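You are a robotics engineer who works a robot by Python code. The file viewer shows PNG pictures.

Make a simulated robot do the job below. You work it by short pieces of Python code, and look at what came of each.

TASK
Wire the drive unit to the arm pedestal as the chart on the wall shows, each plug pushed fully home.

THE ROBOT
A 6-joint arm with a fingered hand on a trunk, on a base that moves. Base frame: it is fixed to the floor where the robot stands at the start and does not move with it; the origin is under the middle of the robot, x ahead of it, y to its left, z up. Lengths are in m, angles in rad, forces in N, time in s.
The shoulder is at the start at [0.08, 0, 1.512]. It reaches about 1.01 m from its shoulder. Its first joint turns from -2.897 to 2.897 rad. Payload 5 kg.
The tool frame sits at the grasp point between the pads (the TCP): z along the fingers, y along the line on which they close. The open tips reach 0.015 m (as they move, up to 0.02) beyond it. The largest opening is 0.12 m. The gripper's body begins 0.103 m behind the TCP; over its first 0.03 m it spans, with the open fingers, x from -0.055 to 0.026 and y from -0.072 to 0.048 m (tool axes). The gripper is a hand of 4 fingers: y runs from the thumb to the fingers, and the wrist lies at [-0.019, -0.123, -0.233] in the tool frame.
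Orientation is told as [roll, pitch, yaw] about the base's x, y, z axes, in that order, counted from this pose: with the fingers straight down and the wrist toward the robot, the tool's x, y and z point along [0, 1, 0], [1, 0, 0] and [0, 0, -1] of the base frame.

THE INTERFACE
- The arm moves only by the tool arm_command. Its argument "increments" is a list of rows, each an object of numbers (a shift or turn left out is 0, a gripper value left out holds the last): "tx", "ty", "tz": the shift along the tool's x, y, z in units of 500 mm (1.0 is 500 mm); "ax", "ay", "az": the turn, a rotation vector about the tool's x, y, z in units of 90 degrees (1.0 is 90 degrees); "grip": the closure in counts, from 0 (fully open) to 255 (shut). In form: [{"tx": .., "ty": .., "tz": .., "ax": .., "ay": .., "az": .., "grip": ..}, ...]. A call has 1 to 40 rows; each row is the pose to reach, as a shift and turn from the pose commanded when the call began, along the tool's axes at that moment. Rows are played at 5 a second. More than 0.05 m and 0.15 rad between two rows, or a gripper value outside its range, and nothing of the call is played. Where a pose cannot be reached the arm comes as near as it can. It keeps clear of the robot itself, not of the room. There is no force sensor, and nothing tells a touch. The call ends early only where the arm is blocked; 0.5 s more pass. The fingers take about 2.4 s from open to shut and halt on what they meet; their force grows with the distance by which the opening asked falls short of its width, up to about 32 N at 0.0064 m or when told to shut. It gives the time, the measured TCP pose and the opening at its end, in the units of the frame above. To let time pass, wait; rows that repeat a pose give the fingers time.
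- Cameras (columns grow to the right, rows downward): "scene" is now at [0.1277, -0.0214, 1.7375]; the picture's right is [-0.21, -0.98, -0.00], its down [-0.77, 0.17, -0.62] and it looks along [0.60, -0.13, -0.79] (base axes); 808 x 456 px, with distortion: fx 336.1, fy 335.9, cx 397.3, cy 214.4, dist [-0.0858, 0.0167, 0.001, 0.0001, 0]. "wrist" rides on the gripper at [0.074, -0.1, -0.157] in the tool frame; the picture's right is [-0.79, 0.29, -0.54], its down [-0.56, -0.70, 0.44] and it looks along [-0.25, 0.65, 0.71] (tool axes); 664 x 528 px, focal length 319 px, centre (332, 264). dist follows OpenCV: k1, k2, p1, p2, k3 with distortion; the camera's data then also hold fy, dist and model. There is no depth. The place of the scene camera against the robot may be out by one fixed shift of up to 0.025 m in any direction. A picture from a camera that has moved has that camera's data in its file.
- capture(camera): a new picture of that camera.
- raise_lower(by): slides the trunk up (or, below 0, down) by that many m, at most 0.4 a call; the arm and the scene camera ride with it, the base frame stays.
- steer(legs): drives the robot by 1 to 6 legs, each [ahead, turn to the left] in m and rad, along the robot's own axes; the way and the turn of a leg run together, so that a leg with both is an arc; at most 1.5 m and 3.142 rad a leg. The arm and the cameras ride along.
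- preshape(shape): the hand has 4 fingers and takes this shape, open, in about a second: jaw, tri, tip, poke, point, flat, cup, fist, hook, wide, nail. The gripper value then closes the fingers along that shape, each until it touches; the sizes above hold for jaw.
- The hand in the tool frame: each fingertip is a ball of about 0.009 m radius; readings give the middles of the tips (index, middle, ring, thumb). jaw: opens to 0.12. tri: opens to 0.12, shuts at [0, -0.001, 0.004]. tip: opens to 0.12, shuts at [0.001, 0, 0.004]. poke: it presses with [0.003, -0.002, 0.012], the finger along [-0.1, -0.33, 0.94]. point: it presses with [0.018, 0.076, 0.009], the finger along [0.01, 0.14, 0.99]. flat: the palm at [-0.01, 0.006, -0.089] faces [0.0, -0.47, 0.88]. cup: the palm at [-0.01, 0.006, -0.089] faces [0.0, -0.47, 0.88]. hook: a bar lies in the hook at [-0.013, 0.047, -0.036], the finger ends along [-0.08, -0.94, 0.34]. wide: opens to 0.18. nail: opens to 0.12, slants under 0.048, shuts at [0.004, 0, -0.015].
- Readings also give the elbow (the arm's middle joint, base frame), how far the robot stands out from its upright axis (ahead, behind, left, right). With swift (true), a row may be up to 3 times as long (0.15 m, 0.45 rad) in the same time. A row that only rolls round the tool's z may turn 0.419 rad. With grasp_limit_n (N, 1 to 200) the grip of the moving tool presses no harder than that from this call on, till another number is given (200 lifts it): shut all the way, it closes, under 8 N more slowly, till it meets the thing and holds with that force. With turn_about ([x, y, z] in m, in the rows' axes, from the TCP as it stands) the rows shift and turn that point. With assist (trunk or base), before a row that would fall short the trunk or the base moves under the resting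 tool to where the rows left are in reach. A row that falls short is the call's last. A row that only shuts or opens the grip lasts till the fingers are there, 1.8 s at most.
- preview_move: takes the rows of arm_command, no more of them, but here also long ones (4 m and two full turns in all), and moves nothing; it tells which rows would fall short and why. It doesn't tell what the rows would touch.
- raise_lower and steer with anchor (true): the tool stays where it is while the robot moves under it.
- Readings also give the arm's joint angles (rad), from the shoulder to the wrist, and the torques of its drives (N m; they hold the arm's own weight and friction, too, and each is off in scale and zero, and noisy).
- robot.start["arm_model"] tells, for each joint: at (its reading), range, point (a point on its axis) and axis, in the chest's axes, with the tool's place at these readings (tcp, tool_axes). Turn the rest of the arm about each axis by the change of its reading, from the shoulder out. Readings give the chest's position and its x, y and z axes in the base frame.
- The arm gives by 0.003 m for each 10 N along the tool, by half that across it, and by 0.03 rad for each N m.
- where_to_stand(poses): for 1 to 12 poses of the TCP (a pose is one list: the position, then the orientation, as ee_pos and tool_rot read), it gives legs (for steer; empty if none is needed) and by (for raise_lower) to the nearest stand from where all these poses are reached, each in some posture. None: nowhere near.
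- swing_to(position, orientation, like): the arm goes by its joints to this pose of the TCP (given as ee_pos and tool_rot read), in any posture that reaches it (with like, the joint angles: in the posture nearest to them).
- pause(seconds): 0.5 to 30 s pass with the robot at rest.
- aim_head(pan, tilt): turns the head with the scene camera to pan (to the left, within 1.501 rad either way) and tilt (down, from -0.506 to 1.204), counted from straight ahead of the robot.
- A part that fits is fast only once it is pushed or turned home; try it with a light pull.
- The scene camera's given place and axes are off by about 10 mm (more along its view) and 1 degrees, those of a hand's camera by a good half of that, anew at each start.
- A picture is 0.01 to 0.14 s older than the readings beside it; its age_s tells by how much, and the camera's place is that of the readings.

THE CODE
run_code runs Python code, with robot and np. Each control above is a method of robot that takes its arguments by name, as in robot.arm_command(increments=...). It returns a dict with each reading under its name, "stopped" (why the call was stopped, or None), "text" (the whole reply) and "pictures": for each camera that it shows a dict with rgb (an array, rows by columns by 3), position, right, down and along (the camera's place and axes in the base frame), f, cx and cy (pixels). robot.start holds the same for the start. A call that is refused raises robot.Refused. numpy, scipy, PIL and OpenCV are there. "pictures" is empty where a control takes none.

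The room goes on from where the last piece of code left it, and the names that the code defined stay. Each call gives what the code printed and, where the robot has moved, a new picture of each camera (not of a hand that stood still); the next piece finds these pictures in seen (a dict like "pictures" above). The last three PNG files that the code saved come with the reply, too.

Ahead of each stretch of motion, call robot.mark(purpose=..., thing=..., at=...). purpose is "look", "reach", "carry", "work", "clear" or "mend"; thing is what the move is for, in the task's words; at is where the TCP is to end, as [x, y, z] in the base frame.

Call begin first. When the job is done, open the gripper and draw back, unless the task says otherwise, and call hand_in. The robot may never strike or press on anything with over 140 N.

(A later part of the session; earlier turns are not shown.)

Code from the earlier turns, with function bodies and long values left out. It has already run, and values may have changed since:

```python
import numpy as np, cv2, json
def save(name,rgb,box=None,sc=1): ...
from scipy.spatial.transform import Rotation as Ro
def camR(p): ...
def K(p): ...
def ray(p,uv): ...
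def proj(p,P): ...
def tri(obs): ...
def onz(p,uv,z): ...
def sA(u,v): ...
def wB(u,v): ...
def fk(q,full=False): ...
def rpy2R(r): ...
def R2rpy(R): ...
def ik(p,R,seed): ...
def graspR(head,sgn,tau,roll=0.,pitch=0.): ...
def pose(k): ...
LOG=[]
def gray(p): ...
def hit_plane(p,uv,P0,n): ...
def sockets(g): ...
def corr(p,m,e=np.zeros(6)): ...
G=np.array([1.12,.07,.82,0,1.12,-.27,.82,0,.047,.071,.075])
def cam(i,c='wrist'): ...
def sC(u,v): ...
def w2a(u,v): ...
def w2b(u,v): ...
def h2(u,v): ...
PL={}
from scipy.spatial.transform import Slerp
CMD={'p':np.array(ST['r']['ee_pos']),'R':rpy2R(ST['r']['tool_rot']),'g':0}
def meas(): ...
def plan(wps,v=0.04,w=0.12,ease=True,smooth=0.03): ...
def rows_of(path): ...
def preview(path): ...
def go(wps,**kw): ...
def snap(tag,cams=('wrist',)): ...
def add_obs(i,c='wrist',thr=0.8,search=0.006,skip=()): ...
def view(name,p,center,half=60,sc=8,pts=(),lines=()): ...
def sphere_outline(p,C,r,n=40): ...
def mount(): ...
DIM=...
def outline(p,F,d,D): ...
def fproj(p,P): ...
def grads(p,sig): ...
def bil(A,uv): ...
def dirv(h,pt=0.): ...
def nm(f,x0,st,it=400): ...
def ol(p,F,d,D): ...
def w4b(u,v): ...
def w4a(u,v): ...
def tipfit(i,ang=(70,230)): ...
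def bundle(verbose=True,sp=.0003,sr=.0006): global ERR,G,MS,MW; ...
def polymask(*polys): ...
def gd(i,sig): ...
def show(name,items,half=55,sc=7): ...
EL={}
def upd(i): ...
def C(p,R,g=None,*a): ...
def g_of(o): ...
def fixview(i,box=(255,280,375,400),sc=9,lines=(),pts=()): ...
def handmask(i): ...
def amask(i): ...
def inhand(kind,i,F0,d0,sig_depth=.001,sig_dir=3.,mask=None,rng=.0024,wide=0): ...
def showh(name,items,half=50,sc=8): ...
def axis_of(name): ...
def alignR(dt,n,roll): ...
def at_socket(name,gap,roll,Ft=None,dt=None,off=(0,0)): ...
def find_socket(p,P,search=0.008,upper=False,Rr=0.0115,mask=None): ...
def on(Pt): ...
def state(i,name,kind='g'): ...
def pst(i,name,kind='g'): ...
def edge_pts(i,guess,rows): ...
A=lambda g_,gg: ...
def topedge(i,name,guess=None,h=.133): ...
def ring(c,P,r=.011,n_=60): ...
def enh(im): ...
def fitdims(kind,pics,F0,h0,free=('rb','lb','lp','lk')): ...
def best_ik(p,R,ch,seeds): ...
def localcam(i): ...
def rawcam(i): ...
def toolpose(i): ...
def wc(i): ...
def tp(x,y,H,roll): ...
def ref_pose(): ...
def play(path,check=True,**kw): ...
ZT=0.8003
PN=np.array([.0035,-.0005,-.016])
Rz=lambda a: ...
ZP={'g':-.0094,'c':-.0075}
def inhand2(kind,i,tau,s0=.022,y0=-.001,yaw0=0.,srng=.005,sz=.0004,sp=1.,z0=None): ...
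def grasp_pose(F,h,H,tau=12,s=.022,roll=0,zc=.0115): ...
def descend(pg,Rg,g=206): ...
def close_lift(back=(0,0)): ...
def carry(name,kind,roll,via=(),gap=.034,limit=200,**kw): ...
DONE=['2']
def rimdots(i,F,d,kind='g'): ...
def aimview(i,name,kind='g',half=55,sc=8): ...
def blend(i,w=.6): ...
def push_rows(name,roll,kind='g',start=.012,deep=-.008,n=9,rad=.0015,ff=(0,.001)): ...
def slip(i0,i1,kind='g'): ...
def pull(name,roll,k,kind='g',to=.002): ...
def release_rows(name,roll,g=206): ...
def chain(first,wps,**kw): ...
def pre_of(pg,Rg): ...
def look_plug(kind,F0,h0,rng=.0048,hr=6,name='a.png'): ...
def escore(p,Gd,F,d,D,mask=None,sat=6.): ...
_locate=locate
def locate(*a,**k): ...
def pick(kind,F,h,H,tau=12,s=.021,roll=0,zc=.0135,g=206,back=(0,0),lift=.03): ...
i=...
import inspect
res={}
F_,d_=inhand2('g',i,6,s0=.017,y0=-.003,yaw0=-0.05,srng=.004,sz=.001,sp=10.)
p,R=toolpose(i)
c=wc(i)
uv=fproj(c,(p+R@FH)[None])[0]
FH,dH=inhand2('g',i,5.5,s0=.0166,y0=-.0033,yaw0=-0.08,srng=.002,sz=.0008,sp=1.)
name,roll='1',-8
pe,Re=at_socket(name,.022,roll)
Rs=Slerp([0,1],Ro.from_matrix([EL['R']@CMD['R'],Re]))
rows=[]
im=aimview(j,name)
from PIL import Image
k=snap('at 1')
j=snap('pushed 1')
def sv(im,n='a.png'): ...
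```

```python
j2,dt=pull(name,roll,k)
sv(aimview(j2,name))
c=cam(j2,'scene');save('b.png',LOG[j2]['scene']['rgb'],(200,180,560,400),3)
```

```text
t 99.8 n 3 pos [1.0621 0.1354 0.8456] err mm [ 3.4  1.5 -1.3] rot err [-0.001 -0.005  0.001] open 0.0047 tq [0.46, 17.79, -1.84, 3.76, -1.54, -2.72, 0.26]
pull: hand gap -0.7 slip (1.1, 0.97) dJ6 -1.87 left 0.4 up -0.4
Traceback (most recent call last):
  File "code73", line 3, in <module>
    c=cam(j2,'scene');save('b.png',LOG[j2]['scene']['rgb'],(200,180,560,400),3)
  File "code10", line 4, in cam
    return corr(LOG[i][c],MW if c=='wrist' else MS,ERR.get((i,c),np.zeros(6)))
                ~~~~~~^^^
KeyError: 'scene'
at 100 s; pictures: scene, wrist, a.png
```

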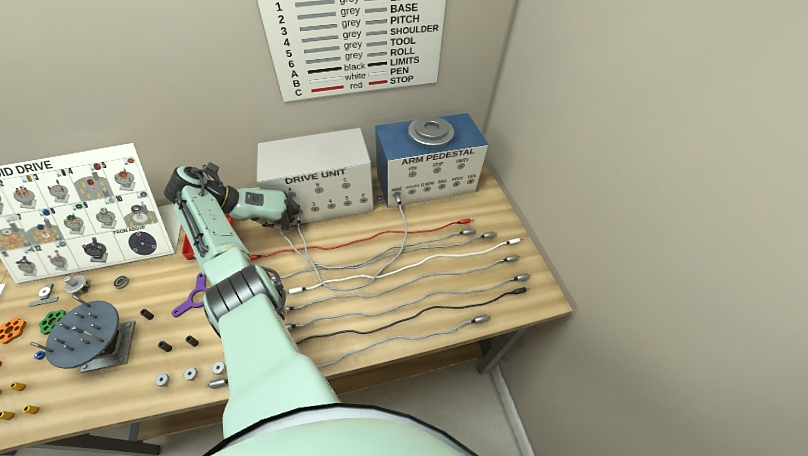

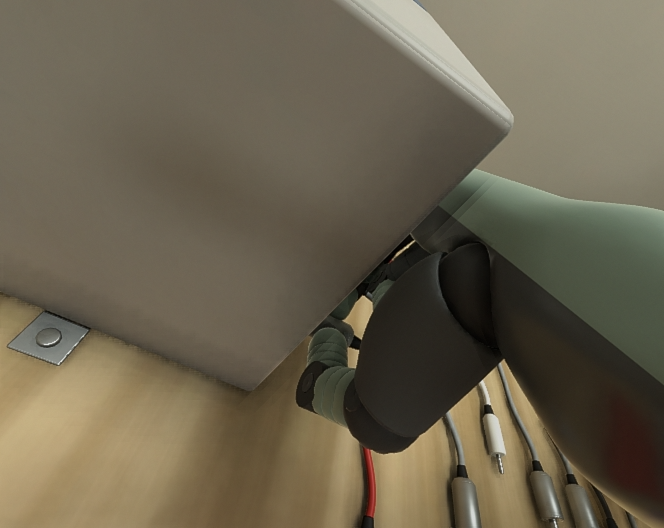

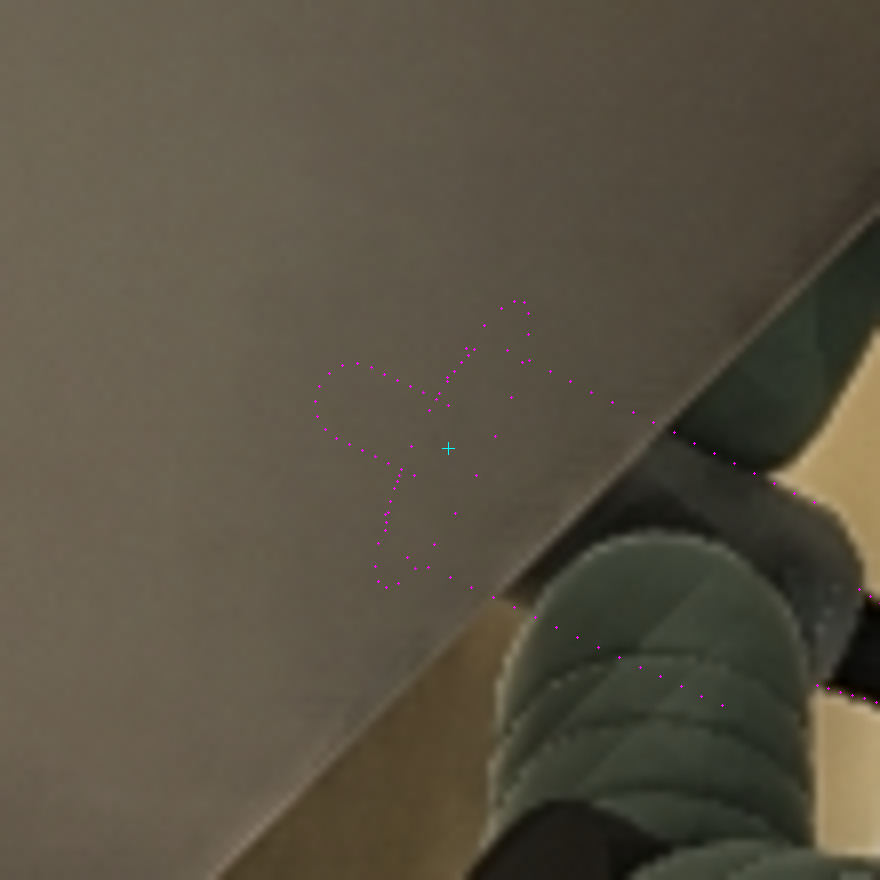

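```python
DONE.append('1')
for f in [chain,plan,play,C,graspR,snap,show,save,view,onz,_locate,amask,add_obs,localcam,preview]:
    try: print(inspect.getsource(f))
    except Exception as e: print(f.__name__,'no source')
print({k_:np.round(v,4) for k_,v in sockets(G).items()});print(PL,DIM,ZP,PN)
```

```text
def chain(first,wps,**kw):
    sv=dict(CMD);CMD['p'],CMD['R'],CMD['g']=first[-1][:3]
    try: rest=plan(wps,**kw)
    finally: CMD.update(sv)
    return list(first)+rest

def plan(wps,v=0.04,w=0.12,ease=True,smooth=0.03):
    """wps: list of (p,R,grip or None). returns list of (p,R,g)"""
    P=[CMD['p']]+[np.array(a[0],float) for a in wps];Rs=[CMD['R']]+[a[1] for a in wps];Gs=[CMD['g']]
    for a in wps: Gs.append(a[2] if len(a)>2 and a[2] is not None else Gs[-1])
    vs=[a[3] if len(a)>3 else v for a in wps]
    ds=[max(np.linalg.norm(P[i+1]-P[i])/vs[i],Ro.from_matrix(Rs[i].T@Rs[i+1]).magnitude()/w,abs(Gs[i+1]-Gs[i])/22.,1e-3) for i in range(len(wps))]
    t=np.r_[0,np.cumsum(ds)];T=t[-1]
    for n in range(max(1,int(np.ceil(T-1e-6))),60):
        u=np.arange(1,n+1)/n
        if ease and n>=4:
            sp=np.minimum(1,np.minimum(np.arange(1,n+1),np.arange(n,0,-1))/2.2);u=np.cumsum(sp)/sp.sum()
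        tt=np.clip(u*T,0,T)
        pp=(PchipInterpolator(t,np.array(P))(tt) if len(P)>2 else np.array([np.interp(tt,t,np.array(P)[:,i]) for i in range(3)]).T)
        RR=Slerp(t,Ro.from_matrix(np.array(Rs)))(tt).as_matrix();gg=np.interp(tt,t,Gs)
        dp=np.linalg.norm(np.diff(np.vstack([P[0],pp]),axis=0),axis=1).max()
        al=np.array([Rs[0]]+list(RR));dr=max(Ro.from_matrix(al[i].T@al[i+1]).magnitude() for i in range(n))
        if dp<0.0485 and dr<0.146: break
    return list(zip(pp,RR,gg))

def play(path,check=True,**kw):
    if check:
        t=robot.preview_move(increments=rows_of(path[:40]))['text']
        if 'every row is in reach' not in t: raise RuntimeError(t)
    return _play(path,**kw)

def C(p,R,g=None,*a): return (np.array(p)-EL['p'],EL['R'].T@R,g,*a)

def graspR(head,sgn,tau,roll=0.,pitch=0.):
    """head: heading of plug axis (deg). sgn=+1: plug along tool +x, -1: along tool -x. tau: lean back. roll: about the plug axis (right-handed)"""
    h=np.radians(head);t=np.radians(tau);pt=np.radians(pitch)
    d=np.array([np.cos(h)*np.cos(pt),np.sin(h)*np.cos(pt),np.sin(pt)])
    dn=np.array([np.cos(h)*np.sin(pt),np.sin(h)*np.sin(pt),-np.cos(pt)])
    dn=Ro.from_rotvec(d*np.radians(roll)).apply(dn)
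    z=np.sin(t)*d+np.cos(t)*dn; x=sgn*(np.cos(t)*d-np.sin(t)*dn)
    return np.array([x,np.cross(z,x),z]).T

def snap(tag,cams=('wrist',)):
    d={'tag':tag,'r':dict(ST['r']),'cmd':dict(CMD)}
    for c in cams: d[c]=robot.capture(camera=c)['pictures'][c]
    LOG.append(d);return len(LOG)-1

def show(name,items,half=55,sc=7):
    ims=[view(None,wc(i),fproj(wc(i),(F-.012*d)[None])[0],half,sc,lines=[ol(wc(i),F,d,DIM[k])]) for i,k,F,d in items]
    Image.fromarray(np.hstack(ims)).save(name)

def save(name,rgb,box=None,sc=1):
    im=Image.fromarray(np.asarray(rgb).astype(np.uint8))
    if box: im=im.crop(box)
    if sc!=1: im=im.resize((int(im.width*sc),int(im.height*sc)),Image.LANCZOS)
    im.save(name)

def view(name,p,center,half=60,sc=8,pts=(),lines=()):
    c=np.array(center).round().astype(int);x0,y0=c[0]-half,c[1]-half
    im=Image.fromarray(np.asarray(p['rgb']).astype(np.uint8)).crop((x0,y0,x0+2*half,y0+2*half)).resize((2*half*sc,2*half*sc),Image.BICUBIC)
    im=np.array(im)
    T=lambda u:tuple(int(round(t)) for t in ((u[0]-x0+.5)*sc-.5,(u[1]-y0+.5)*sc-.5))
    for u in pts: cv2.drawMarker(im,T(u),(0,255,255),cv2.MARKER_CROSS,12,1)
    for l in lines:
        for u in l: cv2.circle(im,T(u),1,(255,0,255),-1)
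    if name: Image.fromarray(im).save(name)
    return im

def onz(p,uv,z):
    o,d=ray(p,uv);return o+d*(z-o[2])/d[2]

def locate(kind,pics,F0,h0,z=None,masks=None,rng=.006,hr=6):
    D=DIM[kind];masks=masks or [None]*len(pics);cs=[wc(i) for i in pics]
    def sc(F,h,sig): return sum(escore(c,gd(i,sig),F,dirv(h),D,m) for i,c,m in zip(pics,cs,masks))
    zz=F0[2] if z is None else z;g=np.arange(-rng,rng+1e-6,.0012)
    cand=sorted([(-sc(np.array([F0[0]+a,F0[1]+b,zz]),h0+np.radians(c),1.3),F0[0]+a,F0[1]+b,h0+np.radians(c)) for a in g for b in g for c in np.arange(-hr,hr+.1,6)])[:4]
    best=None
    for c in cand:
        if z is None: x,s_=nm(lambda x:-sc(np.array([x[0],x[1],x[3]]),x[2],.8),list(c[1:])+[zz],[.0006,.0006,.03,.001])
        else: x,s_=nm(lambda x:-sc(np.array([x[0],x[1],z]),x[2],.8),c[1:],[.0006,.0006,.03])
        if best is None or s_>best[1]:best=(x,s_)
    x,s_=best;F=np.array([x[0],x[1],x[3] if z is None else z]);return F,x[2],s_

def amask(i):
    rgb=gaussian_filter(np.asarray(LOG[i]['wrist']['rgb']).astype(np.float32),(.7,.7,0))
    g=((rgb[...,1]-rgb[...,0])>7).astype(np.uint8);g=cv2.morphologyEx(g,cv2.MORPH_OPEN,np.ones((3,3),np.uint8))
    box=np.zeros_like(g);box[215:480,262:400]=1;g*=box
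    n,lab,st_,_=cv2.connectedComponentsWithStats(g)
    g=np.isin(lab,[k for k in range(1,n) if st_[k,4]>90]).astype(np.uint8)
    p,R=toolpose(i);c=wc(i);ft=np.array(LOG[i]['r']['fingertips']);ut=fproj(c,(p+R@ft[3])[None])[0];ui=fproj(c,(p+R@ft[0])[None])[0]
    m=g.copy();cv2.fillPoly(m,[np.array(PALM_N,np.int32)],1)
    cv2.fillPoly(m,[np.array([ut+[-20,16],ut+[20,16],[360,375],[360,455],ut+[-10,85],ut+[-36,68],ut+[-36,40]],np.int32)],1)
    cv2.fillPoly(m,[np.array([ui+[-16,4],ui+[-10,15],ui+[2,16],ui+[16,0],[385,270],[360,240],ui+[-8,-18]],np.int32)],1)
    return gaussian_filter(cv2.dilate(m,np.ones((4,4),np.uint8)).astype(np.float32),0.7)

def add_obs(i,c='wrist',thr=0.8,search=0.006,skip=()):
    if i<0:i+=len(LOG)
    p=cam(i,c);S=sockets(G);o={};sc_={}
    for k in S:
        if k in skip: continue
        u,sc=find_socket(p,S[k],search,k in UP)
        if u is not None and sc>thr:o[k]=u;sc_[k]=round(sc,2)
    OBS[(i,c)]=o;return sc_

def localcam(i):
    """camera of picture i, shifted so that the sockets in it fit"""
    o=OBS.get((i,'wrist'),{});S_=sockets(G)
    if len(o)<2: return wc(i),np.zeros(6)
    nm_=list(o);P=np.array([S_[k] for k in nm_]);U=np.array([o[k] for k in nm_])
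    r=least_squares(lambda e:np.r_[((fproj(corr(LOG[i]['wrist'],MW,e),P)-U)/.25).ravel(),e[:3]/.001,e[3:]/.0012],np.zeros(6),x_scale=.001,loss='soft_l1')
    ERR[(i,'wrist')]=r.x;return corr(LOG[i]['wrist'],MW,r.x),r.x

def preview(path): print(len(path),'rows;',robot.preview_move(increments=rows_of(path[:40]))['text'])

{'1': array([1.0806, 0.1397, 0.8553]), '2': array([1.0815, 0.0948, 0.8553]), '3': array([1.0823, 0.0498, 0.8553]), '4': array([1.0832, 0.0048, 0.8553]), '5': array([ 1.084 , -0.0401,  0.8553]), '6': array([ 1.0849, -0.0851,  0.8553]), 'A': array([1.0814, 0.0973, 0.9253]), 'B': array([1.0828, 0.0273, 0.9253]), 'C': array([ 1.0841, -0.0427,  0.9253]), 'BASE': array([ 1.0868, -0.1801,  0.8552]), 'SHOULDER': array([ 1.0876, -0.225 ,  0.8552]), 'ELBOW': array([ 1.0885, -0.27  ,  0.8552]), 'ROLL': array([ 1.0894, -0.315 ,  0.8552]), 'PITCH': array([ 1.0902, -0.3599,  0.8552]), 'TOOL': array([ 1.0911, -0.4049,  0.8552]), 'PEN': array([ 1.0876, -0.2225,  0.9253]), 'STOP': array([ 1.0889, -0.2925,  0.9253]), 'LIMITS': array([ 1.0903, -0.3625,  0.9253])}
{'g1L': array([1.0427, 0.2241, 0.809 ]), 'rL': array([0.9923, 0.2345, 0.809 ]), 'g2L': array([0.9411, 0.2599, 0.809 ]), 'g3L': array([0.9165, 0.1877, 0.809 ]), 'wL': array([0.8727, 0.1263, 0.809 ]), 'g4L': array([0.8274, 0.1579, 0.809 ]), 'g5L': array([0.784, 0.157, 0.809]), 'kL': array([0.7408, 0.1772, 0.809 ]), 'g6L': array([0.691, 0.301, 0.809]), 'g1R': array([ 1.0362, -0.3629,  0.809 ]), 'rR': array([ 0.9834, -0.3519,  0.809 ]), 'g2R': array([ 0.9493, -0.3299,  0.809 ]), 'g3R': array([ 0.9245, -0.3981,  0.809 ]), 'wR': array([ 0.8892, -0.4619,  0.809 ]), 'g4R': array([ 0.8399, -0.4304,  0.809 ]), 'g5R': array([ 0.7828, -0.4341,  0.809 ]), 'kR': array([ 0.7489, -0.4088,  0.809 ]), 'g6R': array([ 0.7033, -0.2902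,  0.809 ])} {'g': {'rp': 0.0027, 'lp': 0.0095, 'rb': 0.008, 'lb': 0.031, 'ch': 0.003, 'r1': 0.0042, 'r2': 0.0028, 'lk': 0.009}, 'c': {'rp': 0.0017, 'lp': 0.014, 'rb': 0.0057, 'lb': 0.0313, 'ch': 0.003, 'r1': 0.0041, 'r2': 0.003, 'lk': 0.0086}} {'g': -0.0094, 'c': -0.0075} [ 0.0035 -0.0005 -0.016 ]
at 100 s; pictures: none, as the robot has not moved
```

```python
def release(name,roll,g=206,extra=(-.012,0,.012)):
    rows=release_rows(name,roll,g);pl,Rl,_=rows[-1];rows.append((pl+np.array(extra),Rl,g))
    robot.mark(purpose="clear",thing="plug in socket "+name,at=[float(v) for v in rows[-1][0]])
    return rows
F=np.array([.918,.200,ZT+.008]);h=np.radians(89);H=86
pg,Rg=grasp_pose(F,h,H,12,.022,0,.0115)
rel=release('1',-8)
p0=rel[-1][0]
wps=[C(p0+[-.03,.005,.02],graspR(12,1,10,-5),206),C([.965,.16,.91],graspR(52,1,12,0),206),C(pre_of(pg,Rg),Rg,206)]
full=chain(rel,wps);preview(full)
play(rel)
robot.mark(purpose="reach",thing="left plug of the third grey lead",at=[float(v) for v in pg])
play(plan(wps))
F,h=look_plug('g',F,h)
```

```text
19 rows; every row is in reach
fingertips at the last pose, as now bent (base frame): [[0.928, 0.171, 0.849], [0.914, 0.143, 0.9], [0.91, 0.12, 0.904], [0.901, 0.17, 0.851]]
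t 102.2 n 5 pos [1.0444 0.1363 0.8772] err mm [-1.4  1.  -1.6] rot err [ 0.001 -0.001 -0.004] open 0.0243 tq [0.66, 18.23, -1.6, 4.16, -1.68, -0.4, 0.33]
t 105.4 n 14 pos [0.9172 0.169  0.8345] err mm [-0.3  0.1  0.1] rot err [ 0.001 -0.005  0.001] open 0.0243 tq [0.58, 8.75, -1.65, 5.2, -0.04, 1.98, 0.23]
plug [0.9185 0.199  0.8083] 89.9 31.3 2 sockets
at 105 s; pictures: scene, wrist, a.png
```

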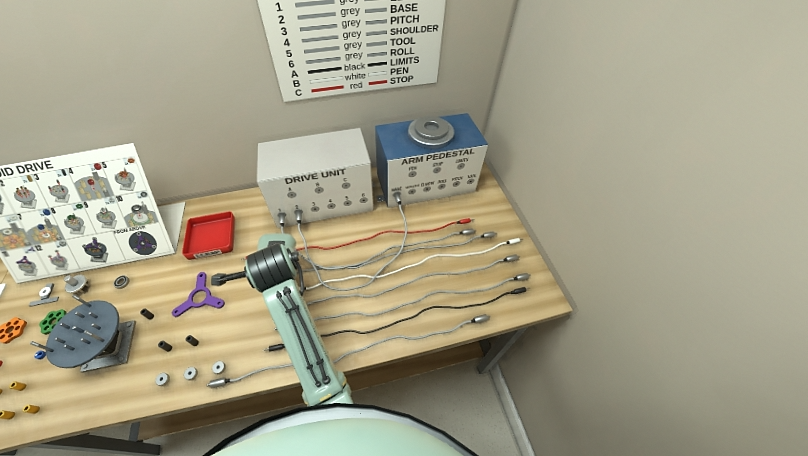

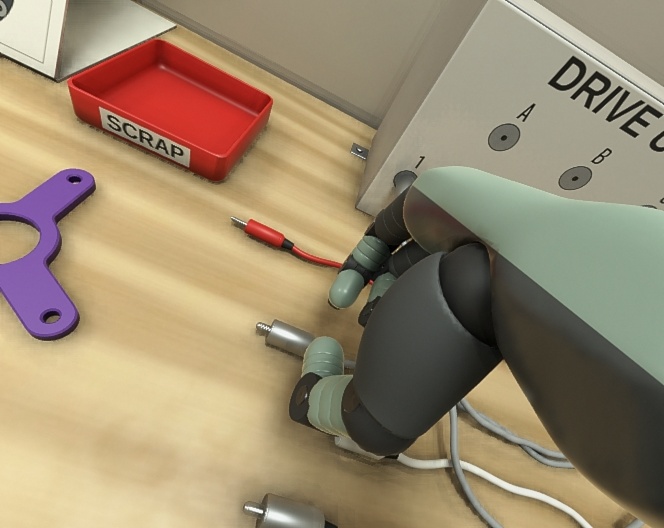

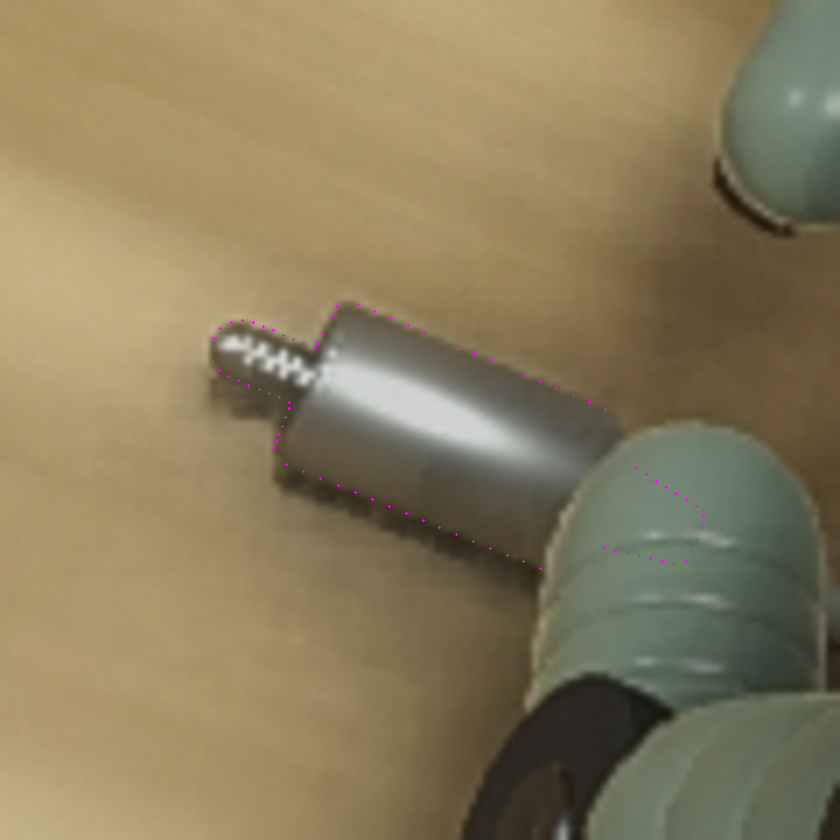

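```python
il=pick('g',F,h,89,12,s=.022,roll=0,zc=.0115,back=(0,-.006))
FH,dH=inhand2('g',il,12);print(rimdots(il,FH,dH))
p,R=toolpose(il);show('a.png',[(il,'g',p+R@FH,R@dH)],50,8)
```

```text
t 106.9 n 6 pos [0.9194 0.1763 0.7947] err mm [ 0.4 -0.   0.2] rot err [ 0.001  0.001 -0.003] open 0.0243 tq [1.06, 8.29, -1.94, 5.72, -0.17, 1.81, 0.3]
down off [ 0.   0.1 -1.4]
t 108.9 n 5 pos [0.9192 0.1691 0.8237] err mm [ 0.2 -1.2 -0.8] rot err [ 0.003  0.001 -0.003] open 0.0093 tq [0.41, 9.3, -1.72, 4.9, -0.02, 1.68, 0.24]
in hand: s 19.5 y -0.8 yaw -3.8 dz -0.1 dpitch -0.1 score 33.4
(np.float64(-1.2), -0.103)
at 109 s; pictures: scene, wrist, a.png
```

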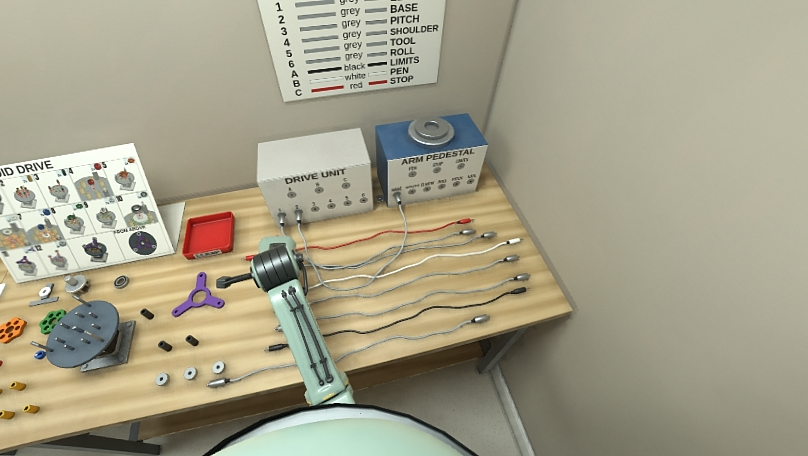

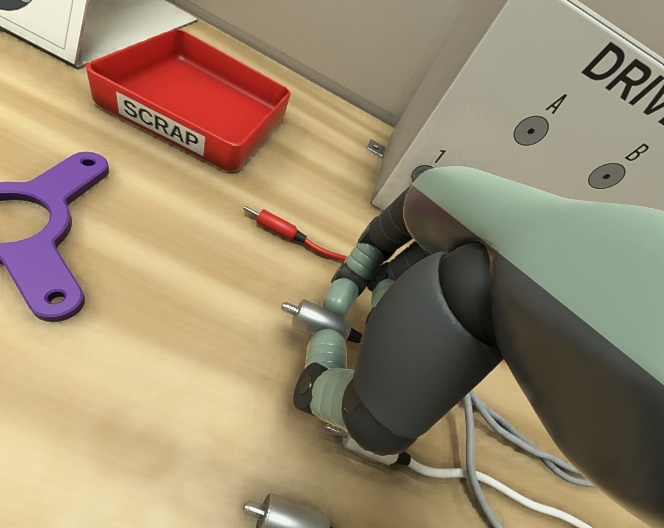

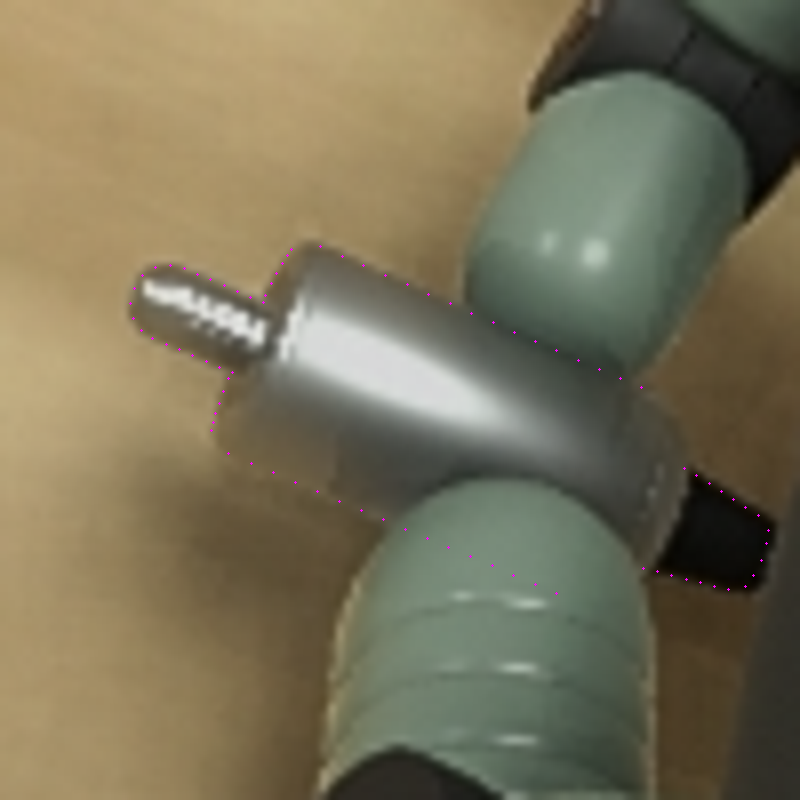

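```python
name,roll='3',14
def pitchfit(kind,i,taus=(12,6),**k):
    r=[]
    for t in taus:
        F_,d_=inhand2(kind,i,t,**k);r.append(rimdots(i,F_,d_,kind)[0])
    t=taus[0]+(taus[1]-taus[0])*(-.4-r[0])/(r[1]-r[0]) if r[1]!=r[0] else taus[0]
    print('rim',r,'-> tau',round(float(t),1));return float(t)
pe,Re=at_socket(name,.034,roll);print(pe)
i=carry(name,'g',roll,via=[([.925,.14,.862],graspR(72,1,12,4)),([.965,.08,.875],graspR(32,1,12,12)),(pe+[-.025,0.003,.012],graspR(4,1,12,14))])
t=pitchfit('g',i,s0=.0195,y0=-.002,yaw0=-.05,srng=.003)
FH,dH=inhand2('g',i,np.clip(t,2,13),s0=.0195,y0=-.002,yaw0=-.05,srng=.003);pst(i,name);sv(aimview(i,name))
```

```text
[1.0268 0.0507 0.8454]
t 112.6 n 16 pos [1.0269 0.0522 0.8471] err mm [-0.2  1.1  0.6] rot err [-0.001  0.004  0.003] open 0.0077 tq [0.12, 15.18, -1.94, 5.07, -1.04, 0.24, 0.24]
{'A': 0.86, 'B': 0.84}
local [-0.4791 -0.1702 -0.1457 -0.0763 -0.0062  0.2208] [0.0052, 0.0111, -0.0145] [0.0025, -0.0145, -0.0164]
in hand: s 19.2 y 0.3 yaw -5.8 dz -0.0 dpitch -0.2 score 29.4
in hand: s 19.1 y 0.3 yaw -9.1 dz -0.0 dpitch 0.1 score 29.7
rim [np.float64(-1.4), np.float64(-0.1)] -> tau 7.4
in hand: s 19.1 y 0.3 yaw -8.4 dz -0.0 dpitch 0.1 score 29.8
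{'gap': 34.9, 'left': 3.2, 'up': 2.4, 'yaw': 3.8, 'pitch': 5.3} chest [0.3403, 0.001, 1.3216]
at 113 s; pictures: scene, wrist, a.png
```

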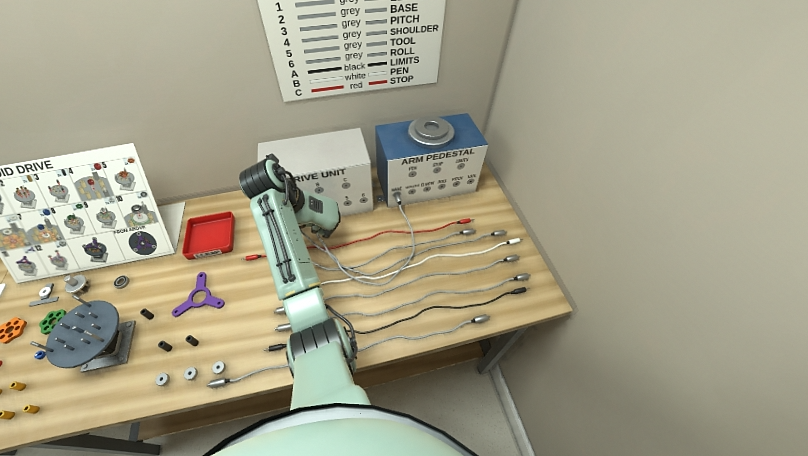

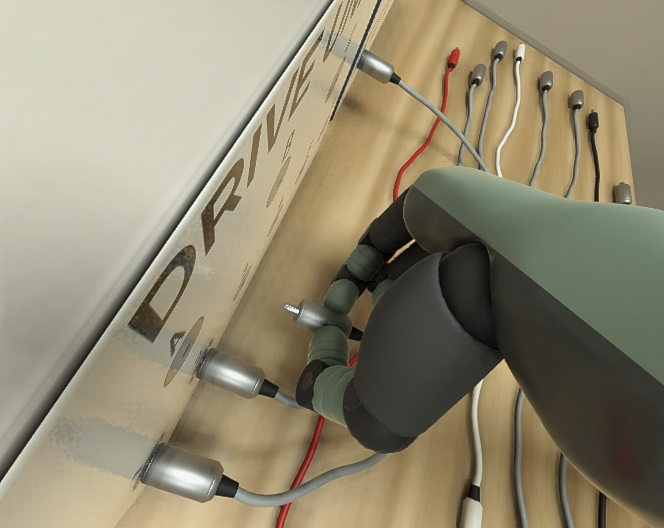

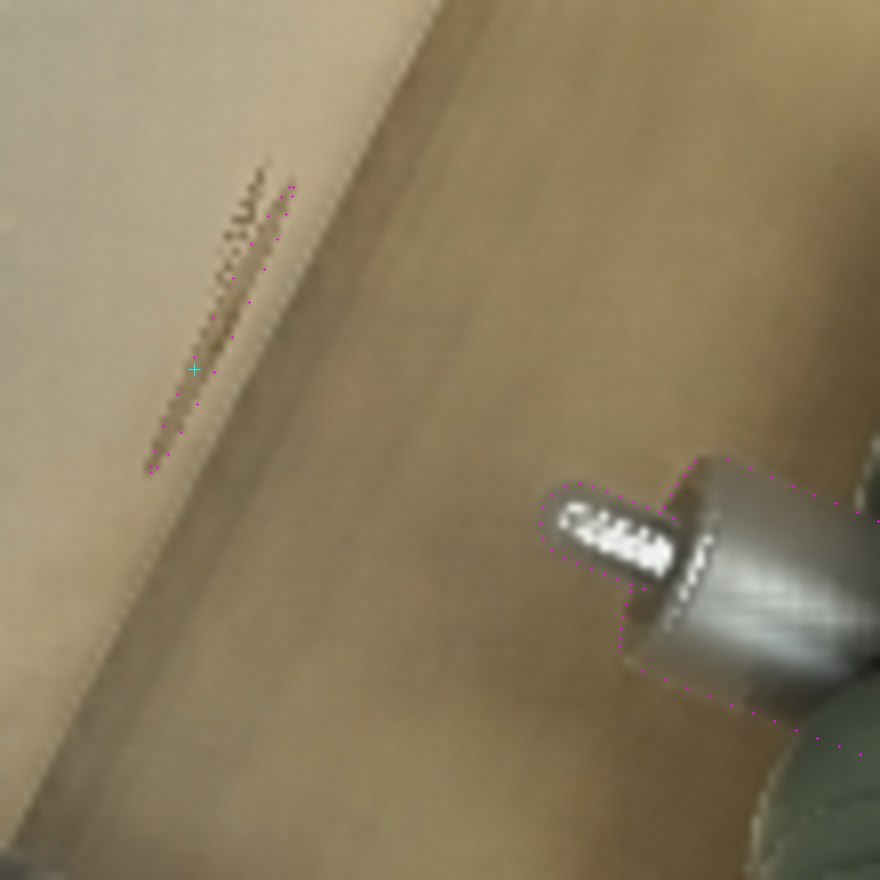

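```python
def advance(name,roll,gaps=(.031,.027,.023,.020)):
    pe,Re=at_socket(name,gaps[-1],roll);Rs=Slerp([0,1],Ro.from_matrix([EL['R']@CMD['R'],Re]));rows=[];n=len(gaps)
    ang=Ro.from_matrix((EL['R']@CMD['R']).T@Re).magnitude()
    for q,g_ in enumerate(gaps):
        u=min(1,(q+1)/max(1,n-1.5)) if ang<.3 else (q+1)/n
        R_=Rs(u).as_matrix();rows.append(C(sockets(G)[name]-g_*axis_of(name)-R_@FH,R_,255))
    return rows
robot.mark(purpose="work",thing="push the plug into socket "+name,at=[float(v) for v in at_socket(name,0,roll)[0]])
play(advance(name,roll,(.030,.025,.021,.018)))
j=snap('near '+name);upd(j);pst(j,name);print(rimdots(j,FH,dH))
sv(aimview(j,name))
```

```text
t 113.9 n 4 pos [1.0433 0.0529 0.8479] err mm [0.1 2.5 0.9] rot err [-0.002 -0.003 -0.   ] open 0.0077 tq [0.14, 15.89, -1.9, 4.69, -0.95, 0.15, 0.27]
{'gap': 17.8, 'left': -0.6, 'up': 1.7, 'yaw': -0.3, 'pitch': 0.3} chest [0.3404, 0.001, 1.3216]
(np.float64(1.2), -0.214)
at 114 s; pictures: scene, wrist, a.png
```

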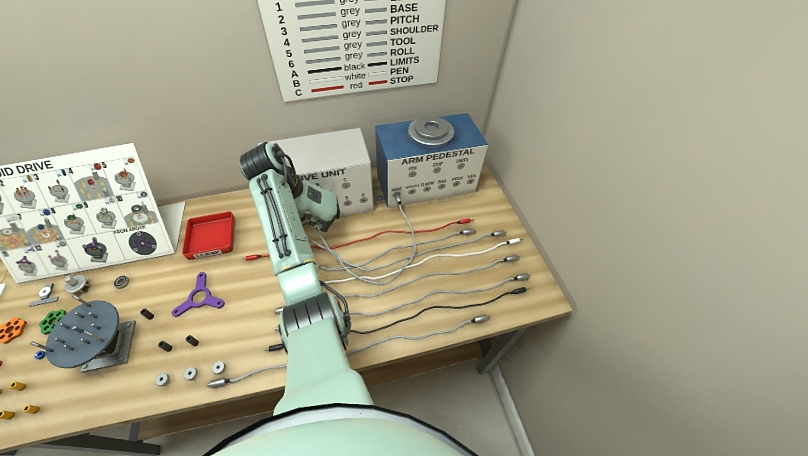

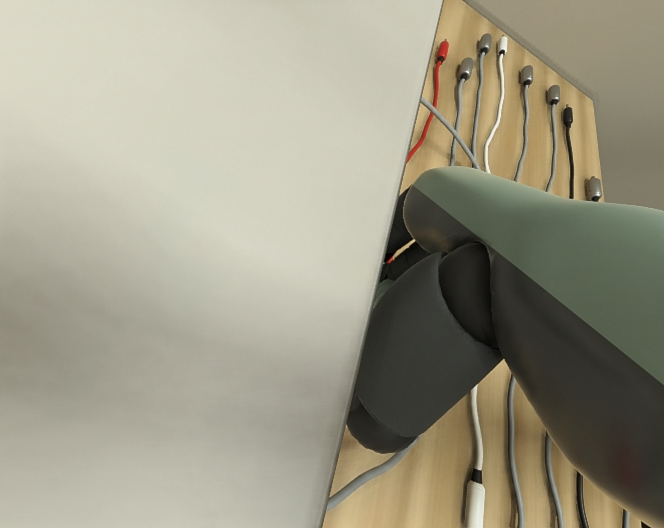

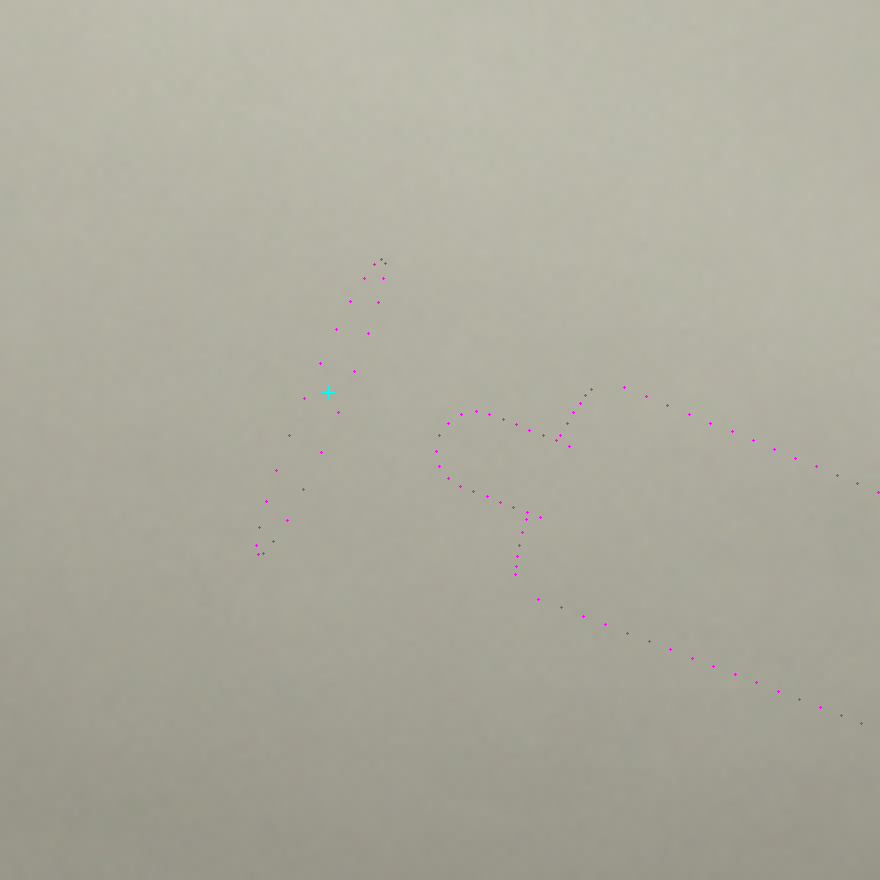

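```python
play([C(*at_socket(name,g_,roll),255) for g_ in (.015,.012)])
k=snap('at '+name);pst(k,name);blend(k,.55)
play(push_rows(name,roll,deep=-.007))
j=snap('pushed '+name);pst(j,name)
print(np.array(LOG[k]['r']['fingertips'])[[0,3]]*1e3,np.array(LOG[j]['r']['fingertips'])[[0,3]]*1e3)
for q in range(len(LOG)):
    if LOG[q]['tag'].startswith(('at ','pushed','pull')): print(q,LOG[q]['tag'],(np.array(LOG[q]['r']['fingertips'])[[0,3]]*1e3).round(1).tolist(),LOG[q]['r']['joint torques'][5])
```

```text
t 114.6 n 2 pos [1.0482 0.0517 0.8448] err mm [-0.7  0.7 -0.6] rot err [0.    0.003 0.002] open 0.0082 tq [0.78, 17.64, -1.98, 4.56, -0.87, 0.05, 0.28]
{'gap': 13.0, 'left': -0.3, 'up': -1.4, 'yaw': 0.2, 'pitch': -0.4} chest [0.3406, 0.0009, 1.3216]
t 117.0 n 12 pos [1.0616 0.0504 0.8451] err mm [-6.9 -1.2 -2. ] rot err [-0.     0.005 -0.007] open 0.0069 tq [-1.32, 24.72, -1.94, 7.43, -0.17, 7.41, 0.55]
{'gap': -0.1, 'left': -3.3, 'up': -1.1, 'yaw': -0.3, 'pitch': -0.5} chest [0.3378, 0.0001, 1.3217]
[[  5.2  11.1 -14.5]
 [  3.9 -15.6 -16.4]] [[  6.5  12.1 -14.8]
 [ -2.1 -14.1 -17.8]]
5 at g1L [[1.0, 22.5, 5.4], [0.8, -24.6, 3.6]] 1.82
6 at g1L b [[1.0, 22.5, 5.4], [0.8, -24.6, 3.6]] 1.82
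9 at g1L 2 [[1.2, 22.9, 5.2], [-0.2, -24.8, 3.0]] 0.78
24 pull 2 [[4.6, 12.7, -14.1], [1.4, -13.0, -16.6]] 0.17
28 pull 2b [[4.6, 12.7, -14.1], [-0.1, -13.0, -17.6]] -2.56
32 at g1R [[0.7, 21.2, 4.7], [0.3, -22.7, 3.3]] 1.67
43 pull BASE [[4.9, 9.7, -13.9], [3.1, -14.2, -17.2]] -0.93
49 at 1 [[5.2, 10.1, -13.8], [4.0, -16.6, -16.4]] -0.85
50 pushed 1 [[5.1, 10.5, -13.9], [0.1, -16.3, -16.6]] 2.65
51 pull 1 [[5.8, 9.6, -13.9], [2.2, -16.1, -15.2]] -2.72
57 at 3 [[5.2, 11.1, -14.5], [3.9, -15.6, -16.4]] 0.05
58 pushed 3 [[6.5, 12.1, -14.8], [-2.1, -14.1, -17.8]] 7.41
at 117 s; pictures: scene, wrist
```

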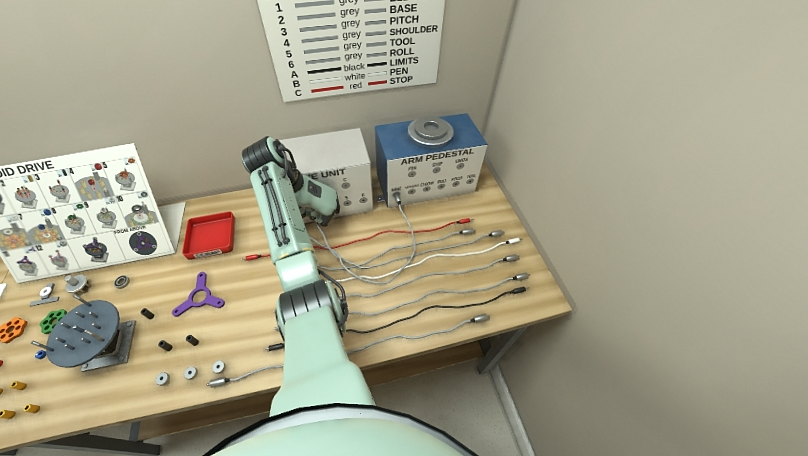

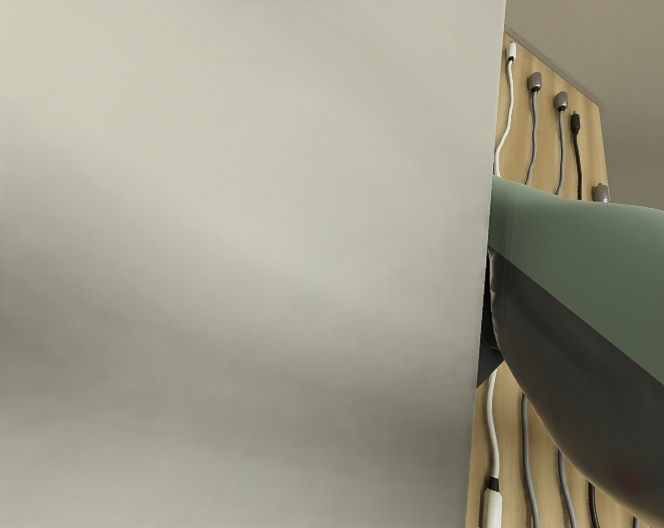

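```python
def wiggle(name,roll,off,g0=-.004,g1=-.007,n=6,rad=.0015,ph=0):
    rows=[]
    for q in range(1,n+1):
        th=2*np.pi*q/4+ph;r_=rad*min(1,(n-q)/2);u=min(1,q/(n-1))
        rows.append(C(*at_socket(name,g0+(g1-g0)*u,roll,off=(off[0]+r_*np.cos(th),off[1]+r_*np.sin(th))),255))
    return rows
def rep(j,k,name,kind='g'):
    a=np.array(LOG[j]['r']['fingertips'])[[0,3]]-np.array(LOG[k]['r']['fingertips'])[[0,3]]
    print({k_:float(v) for k_,v in state(j,name,kind).items()},'tips moved',(a*1e3).round(1).tolist(),'dJ6',round(LOG[j]['r']['joint torques'][5]-LOG[k]['r']['joint torques'][5],2))
play(wiggle(name,roll,(.0035,.002)))
j=snap('pushed '+name);rep(j,k,name)
```

```text
t 118.3 n 6 pos [1.0602 0.051  0.8465] err mm [-8.2 -4.1 -1.6] rot err [ 0.001  0.007 -0.008] open 0.0065 tq [-3.06, 25.55, -2.0, 7.28, 0.85, 7.99, 0.52]
{'gap': 0.0, 'left': -1.8, 'up': -0.2, 'yaw': -0.6, 'pitch': -0.5} tips moved [[1.2, 1.5, 0.3], [-4.7, 2.2, -2.2]] dJ6 7.94
at 118 s; pictures: scene, wrist
```

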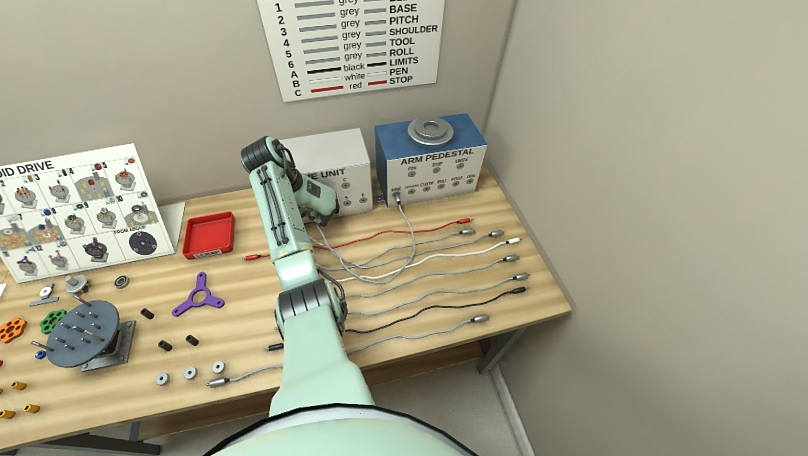

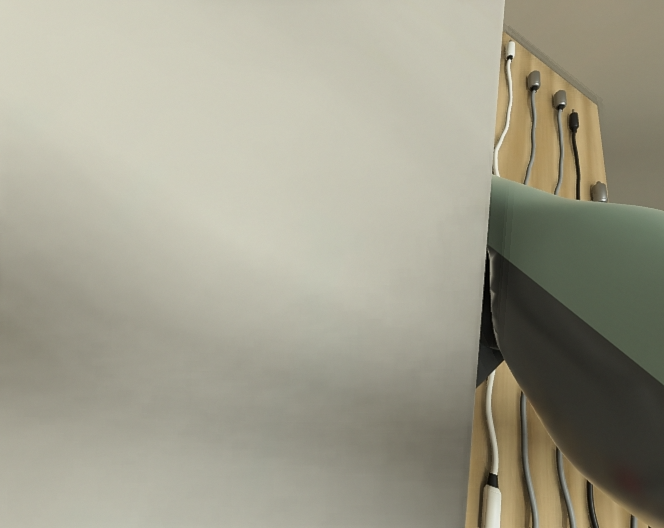

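```python
print(EL['p']*1e3)
robot.mark(purpose="mend",thing="straighten the plug wedged in socket 3",at=[float(v) for v in at_socket(name,0,roll)[0]])
play([C(*at_socket(name,g_,roll,off=o),255) for g_,o in ((-.002,(.004,.002)),(.002,(.004,.001)),(.004,(.004,.001)))])
j=snap('eased '+name);rep(j,k,name)
```

```text
[-0.995   1.188  -0.1375]
t 119.2 n 3 pos [1.0579 0.0527 0.846 ] err mm [ 0.5 -2.6 -1.1] rot err [ 0.     0.004 -0.007] open 0.0065 tq [-3.76, 18.1, -2.24, 5.87, 0.79, -0.2, -0.07]
{'gap': 2.9, 'left': 0.2, 'up': 0.7, 'yaw': -0.4, 'pitch': -0.4} tips moved [[1.2, 1.5, 0.3], [-2.2, 1.2, -1.8]] dJ6 -0.25
at 119 s; pictures: scene, wrist
```

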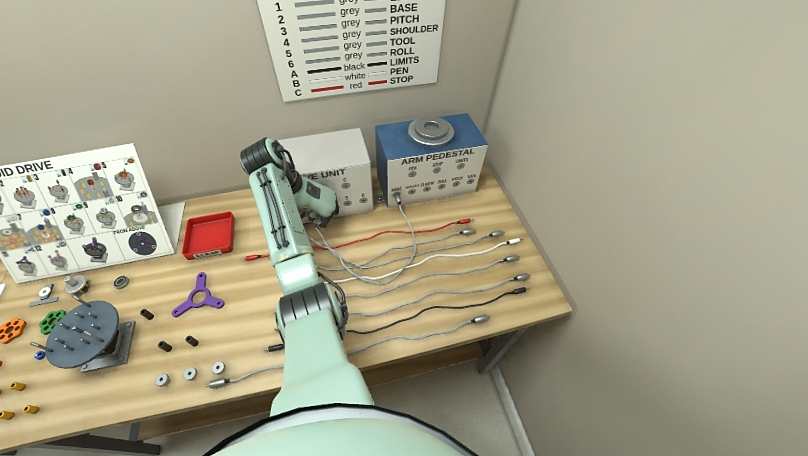

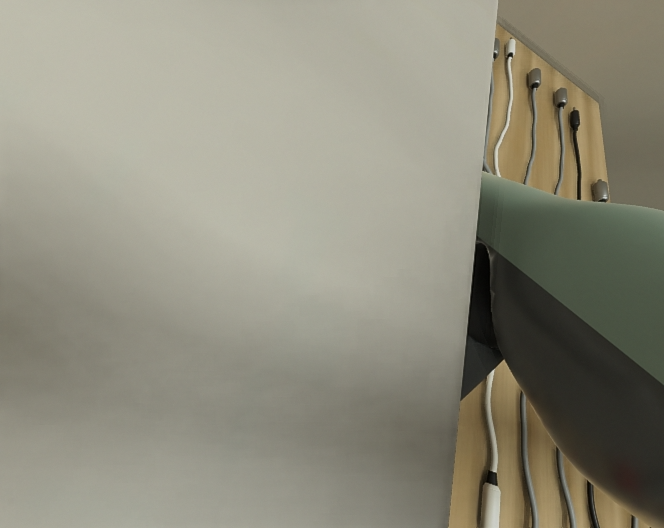

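```python
robot.mark(purpose="work",thing="push the plug home in socket "+name,at=[float(v) for v in at_socket(name,0,roll)[0]])
play(wiggle(name,roll,(.0035,0.),g0=.003,g1=-.006,n=7,rad=.0015))
j=snap('pushed '+name);rep(j,k,name)
```

```text
t 120.7 n 7 pos [1.0609 0.0532 0.8443] err mm [-6.5 -1.8 -1.8] rot err [-0.001  0.004 -0.01 ] open 0.007 tq [-1.87, 23.56, -1.71, 6.74, -0.1, 7.18, 0.59]
{'gap': 0.6, 'left': 0.5, 'up': -1.2, 'yaw': -0.5, 'pitch': -0.4} tips moved [[1.2, 1.5, 0.3], [-4.7, 3.0, -1.9]] dJ6 7.13
at 121 s; pictures: scene, wrist
```

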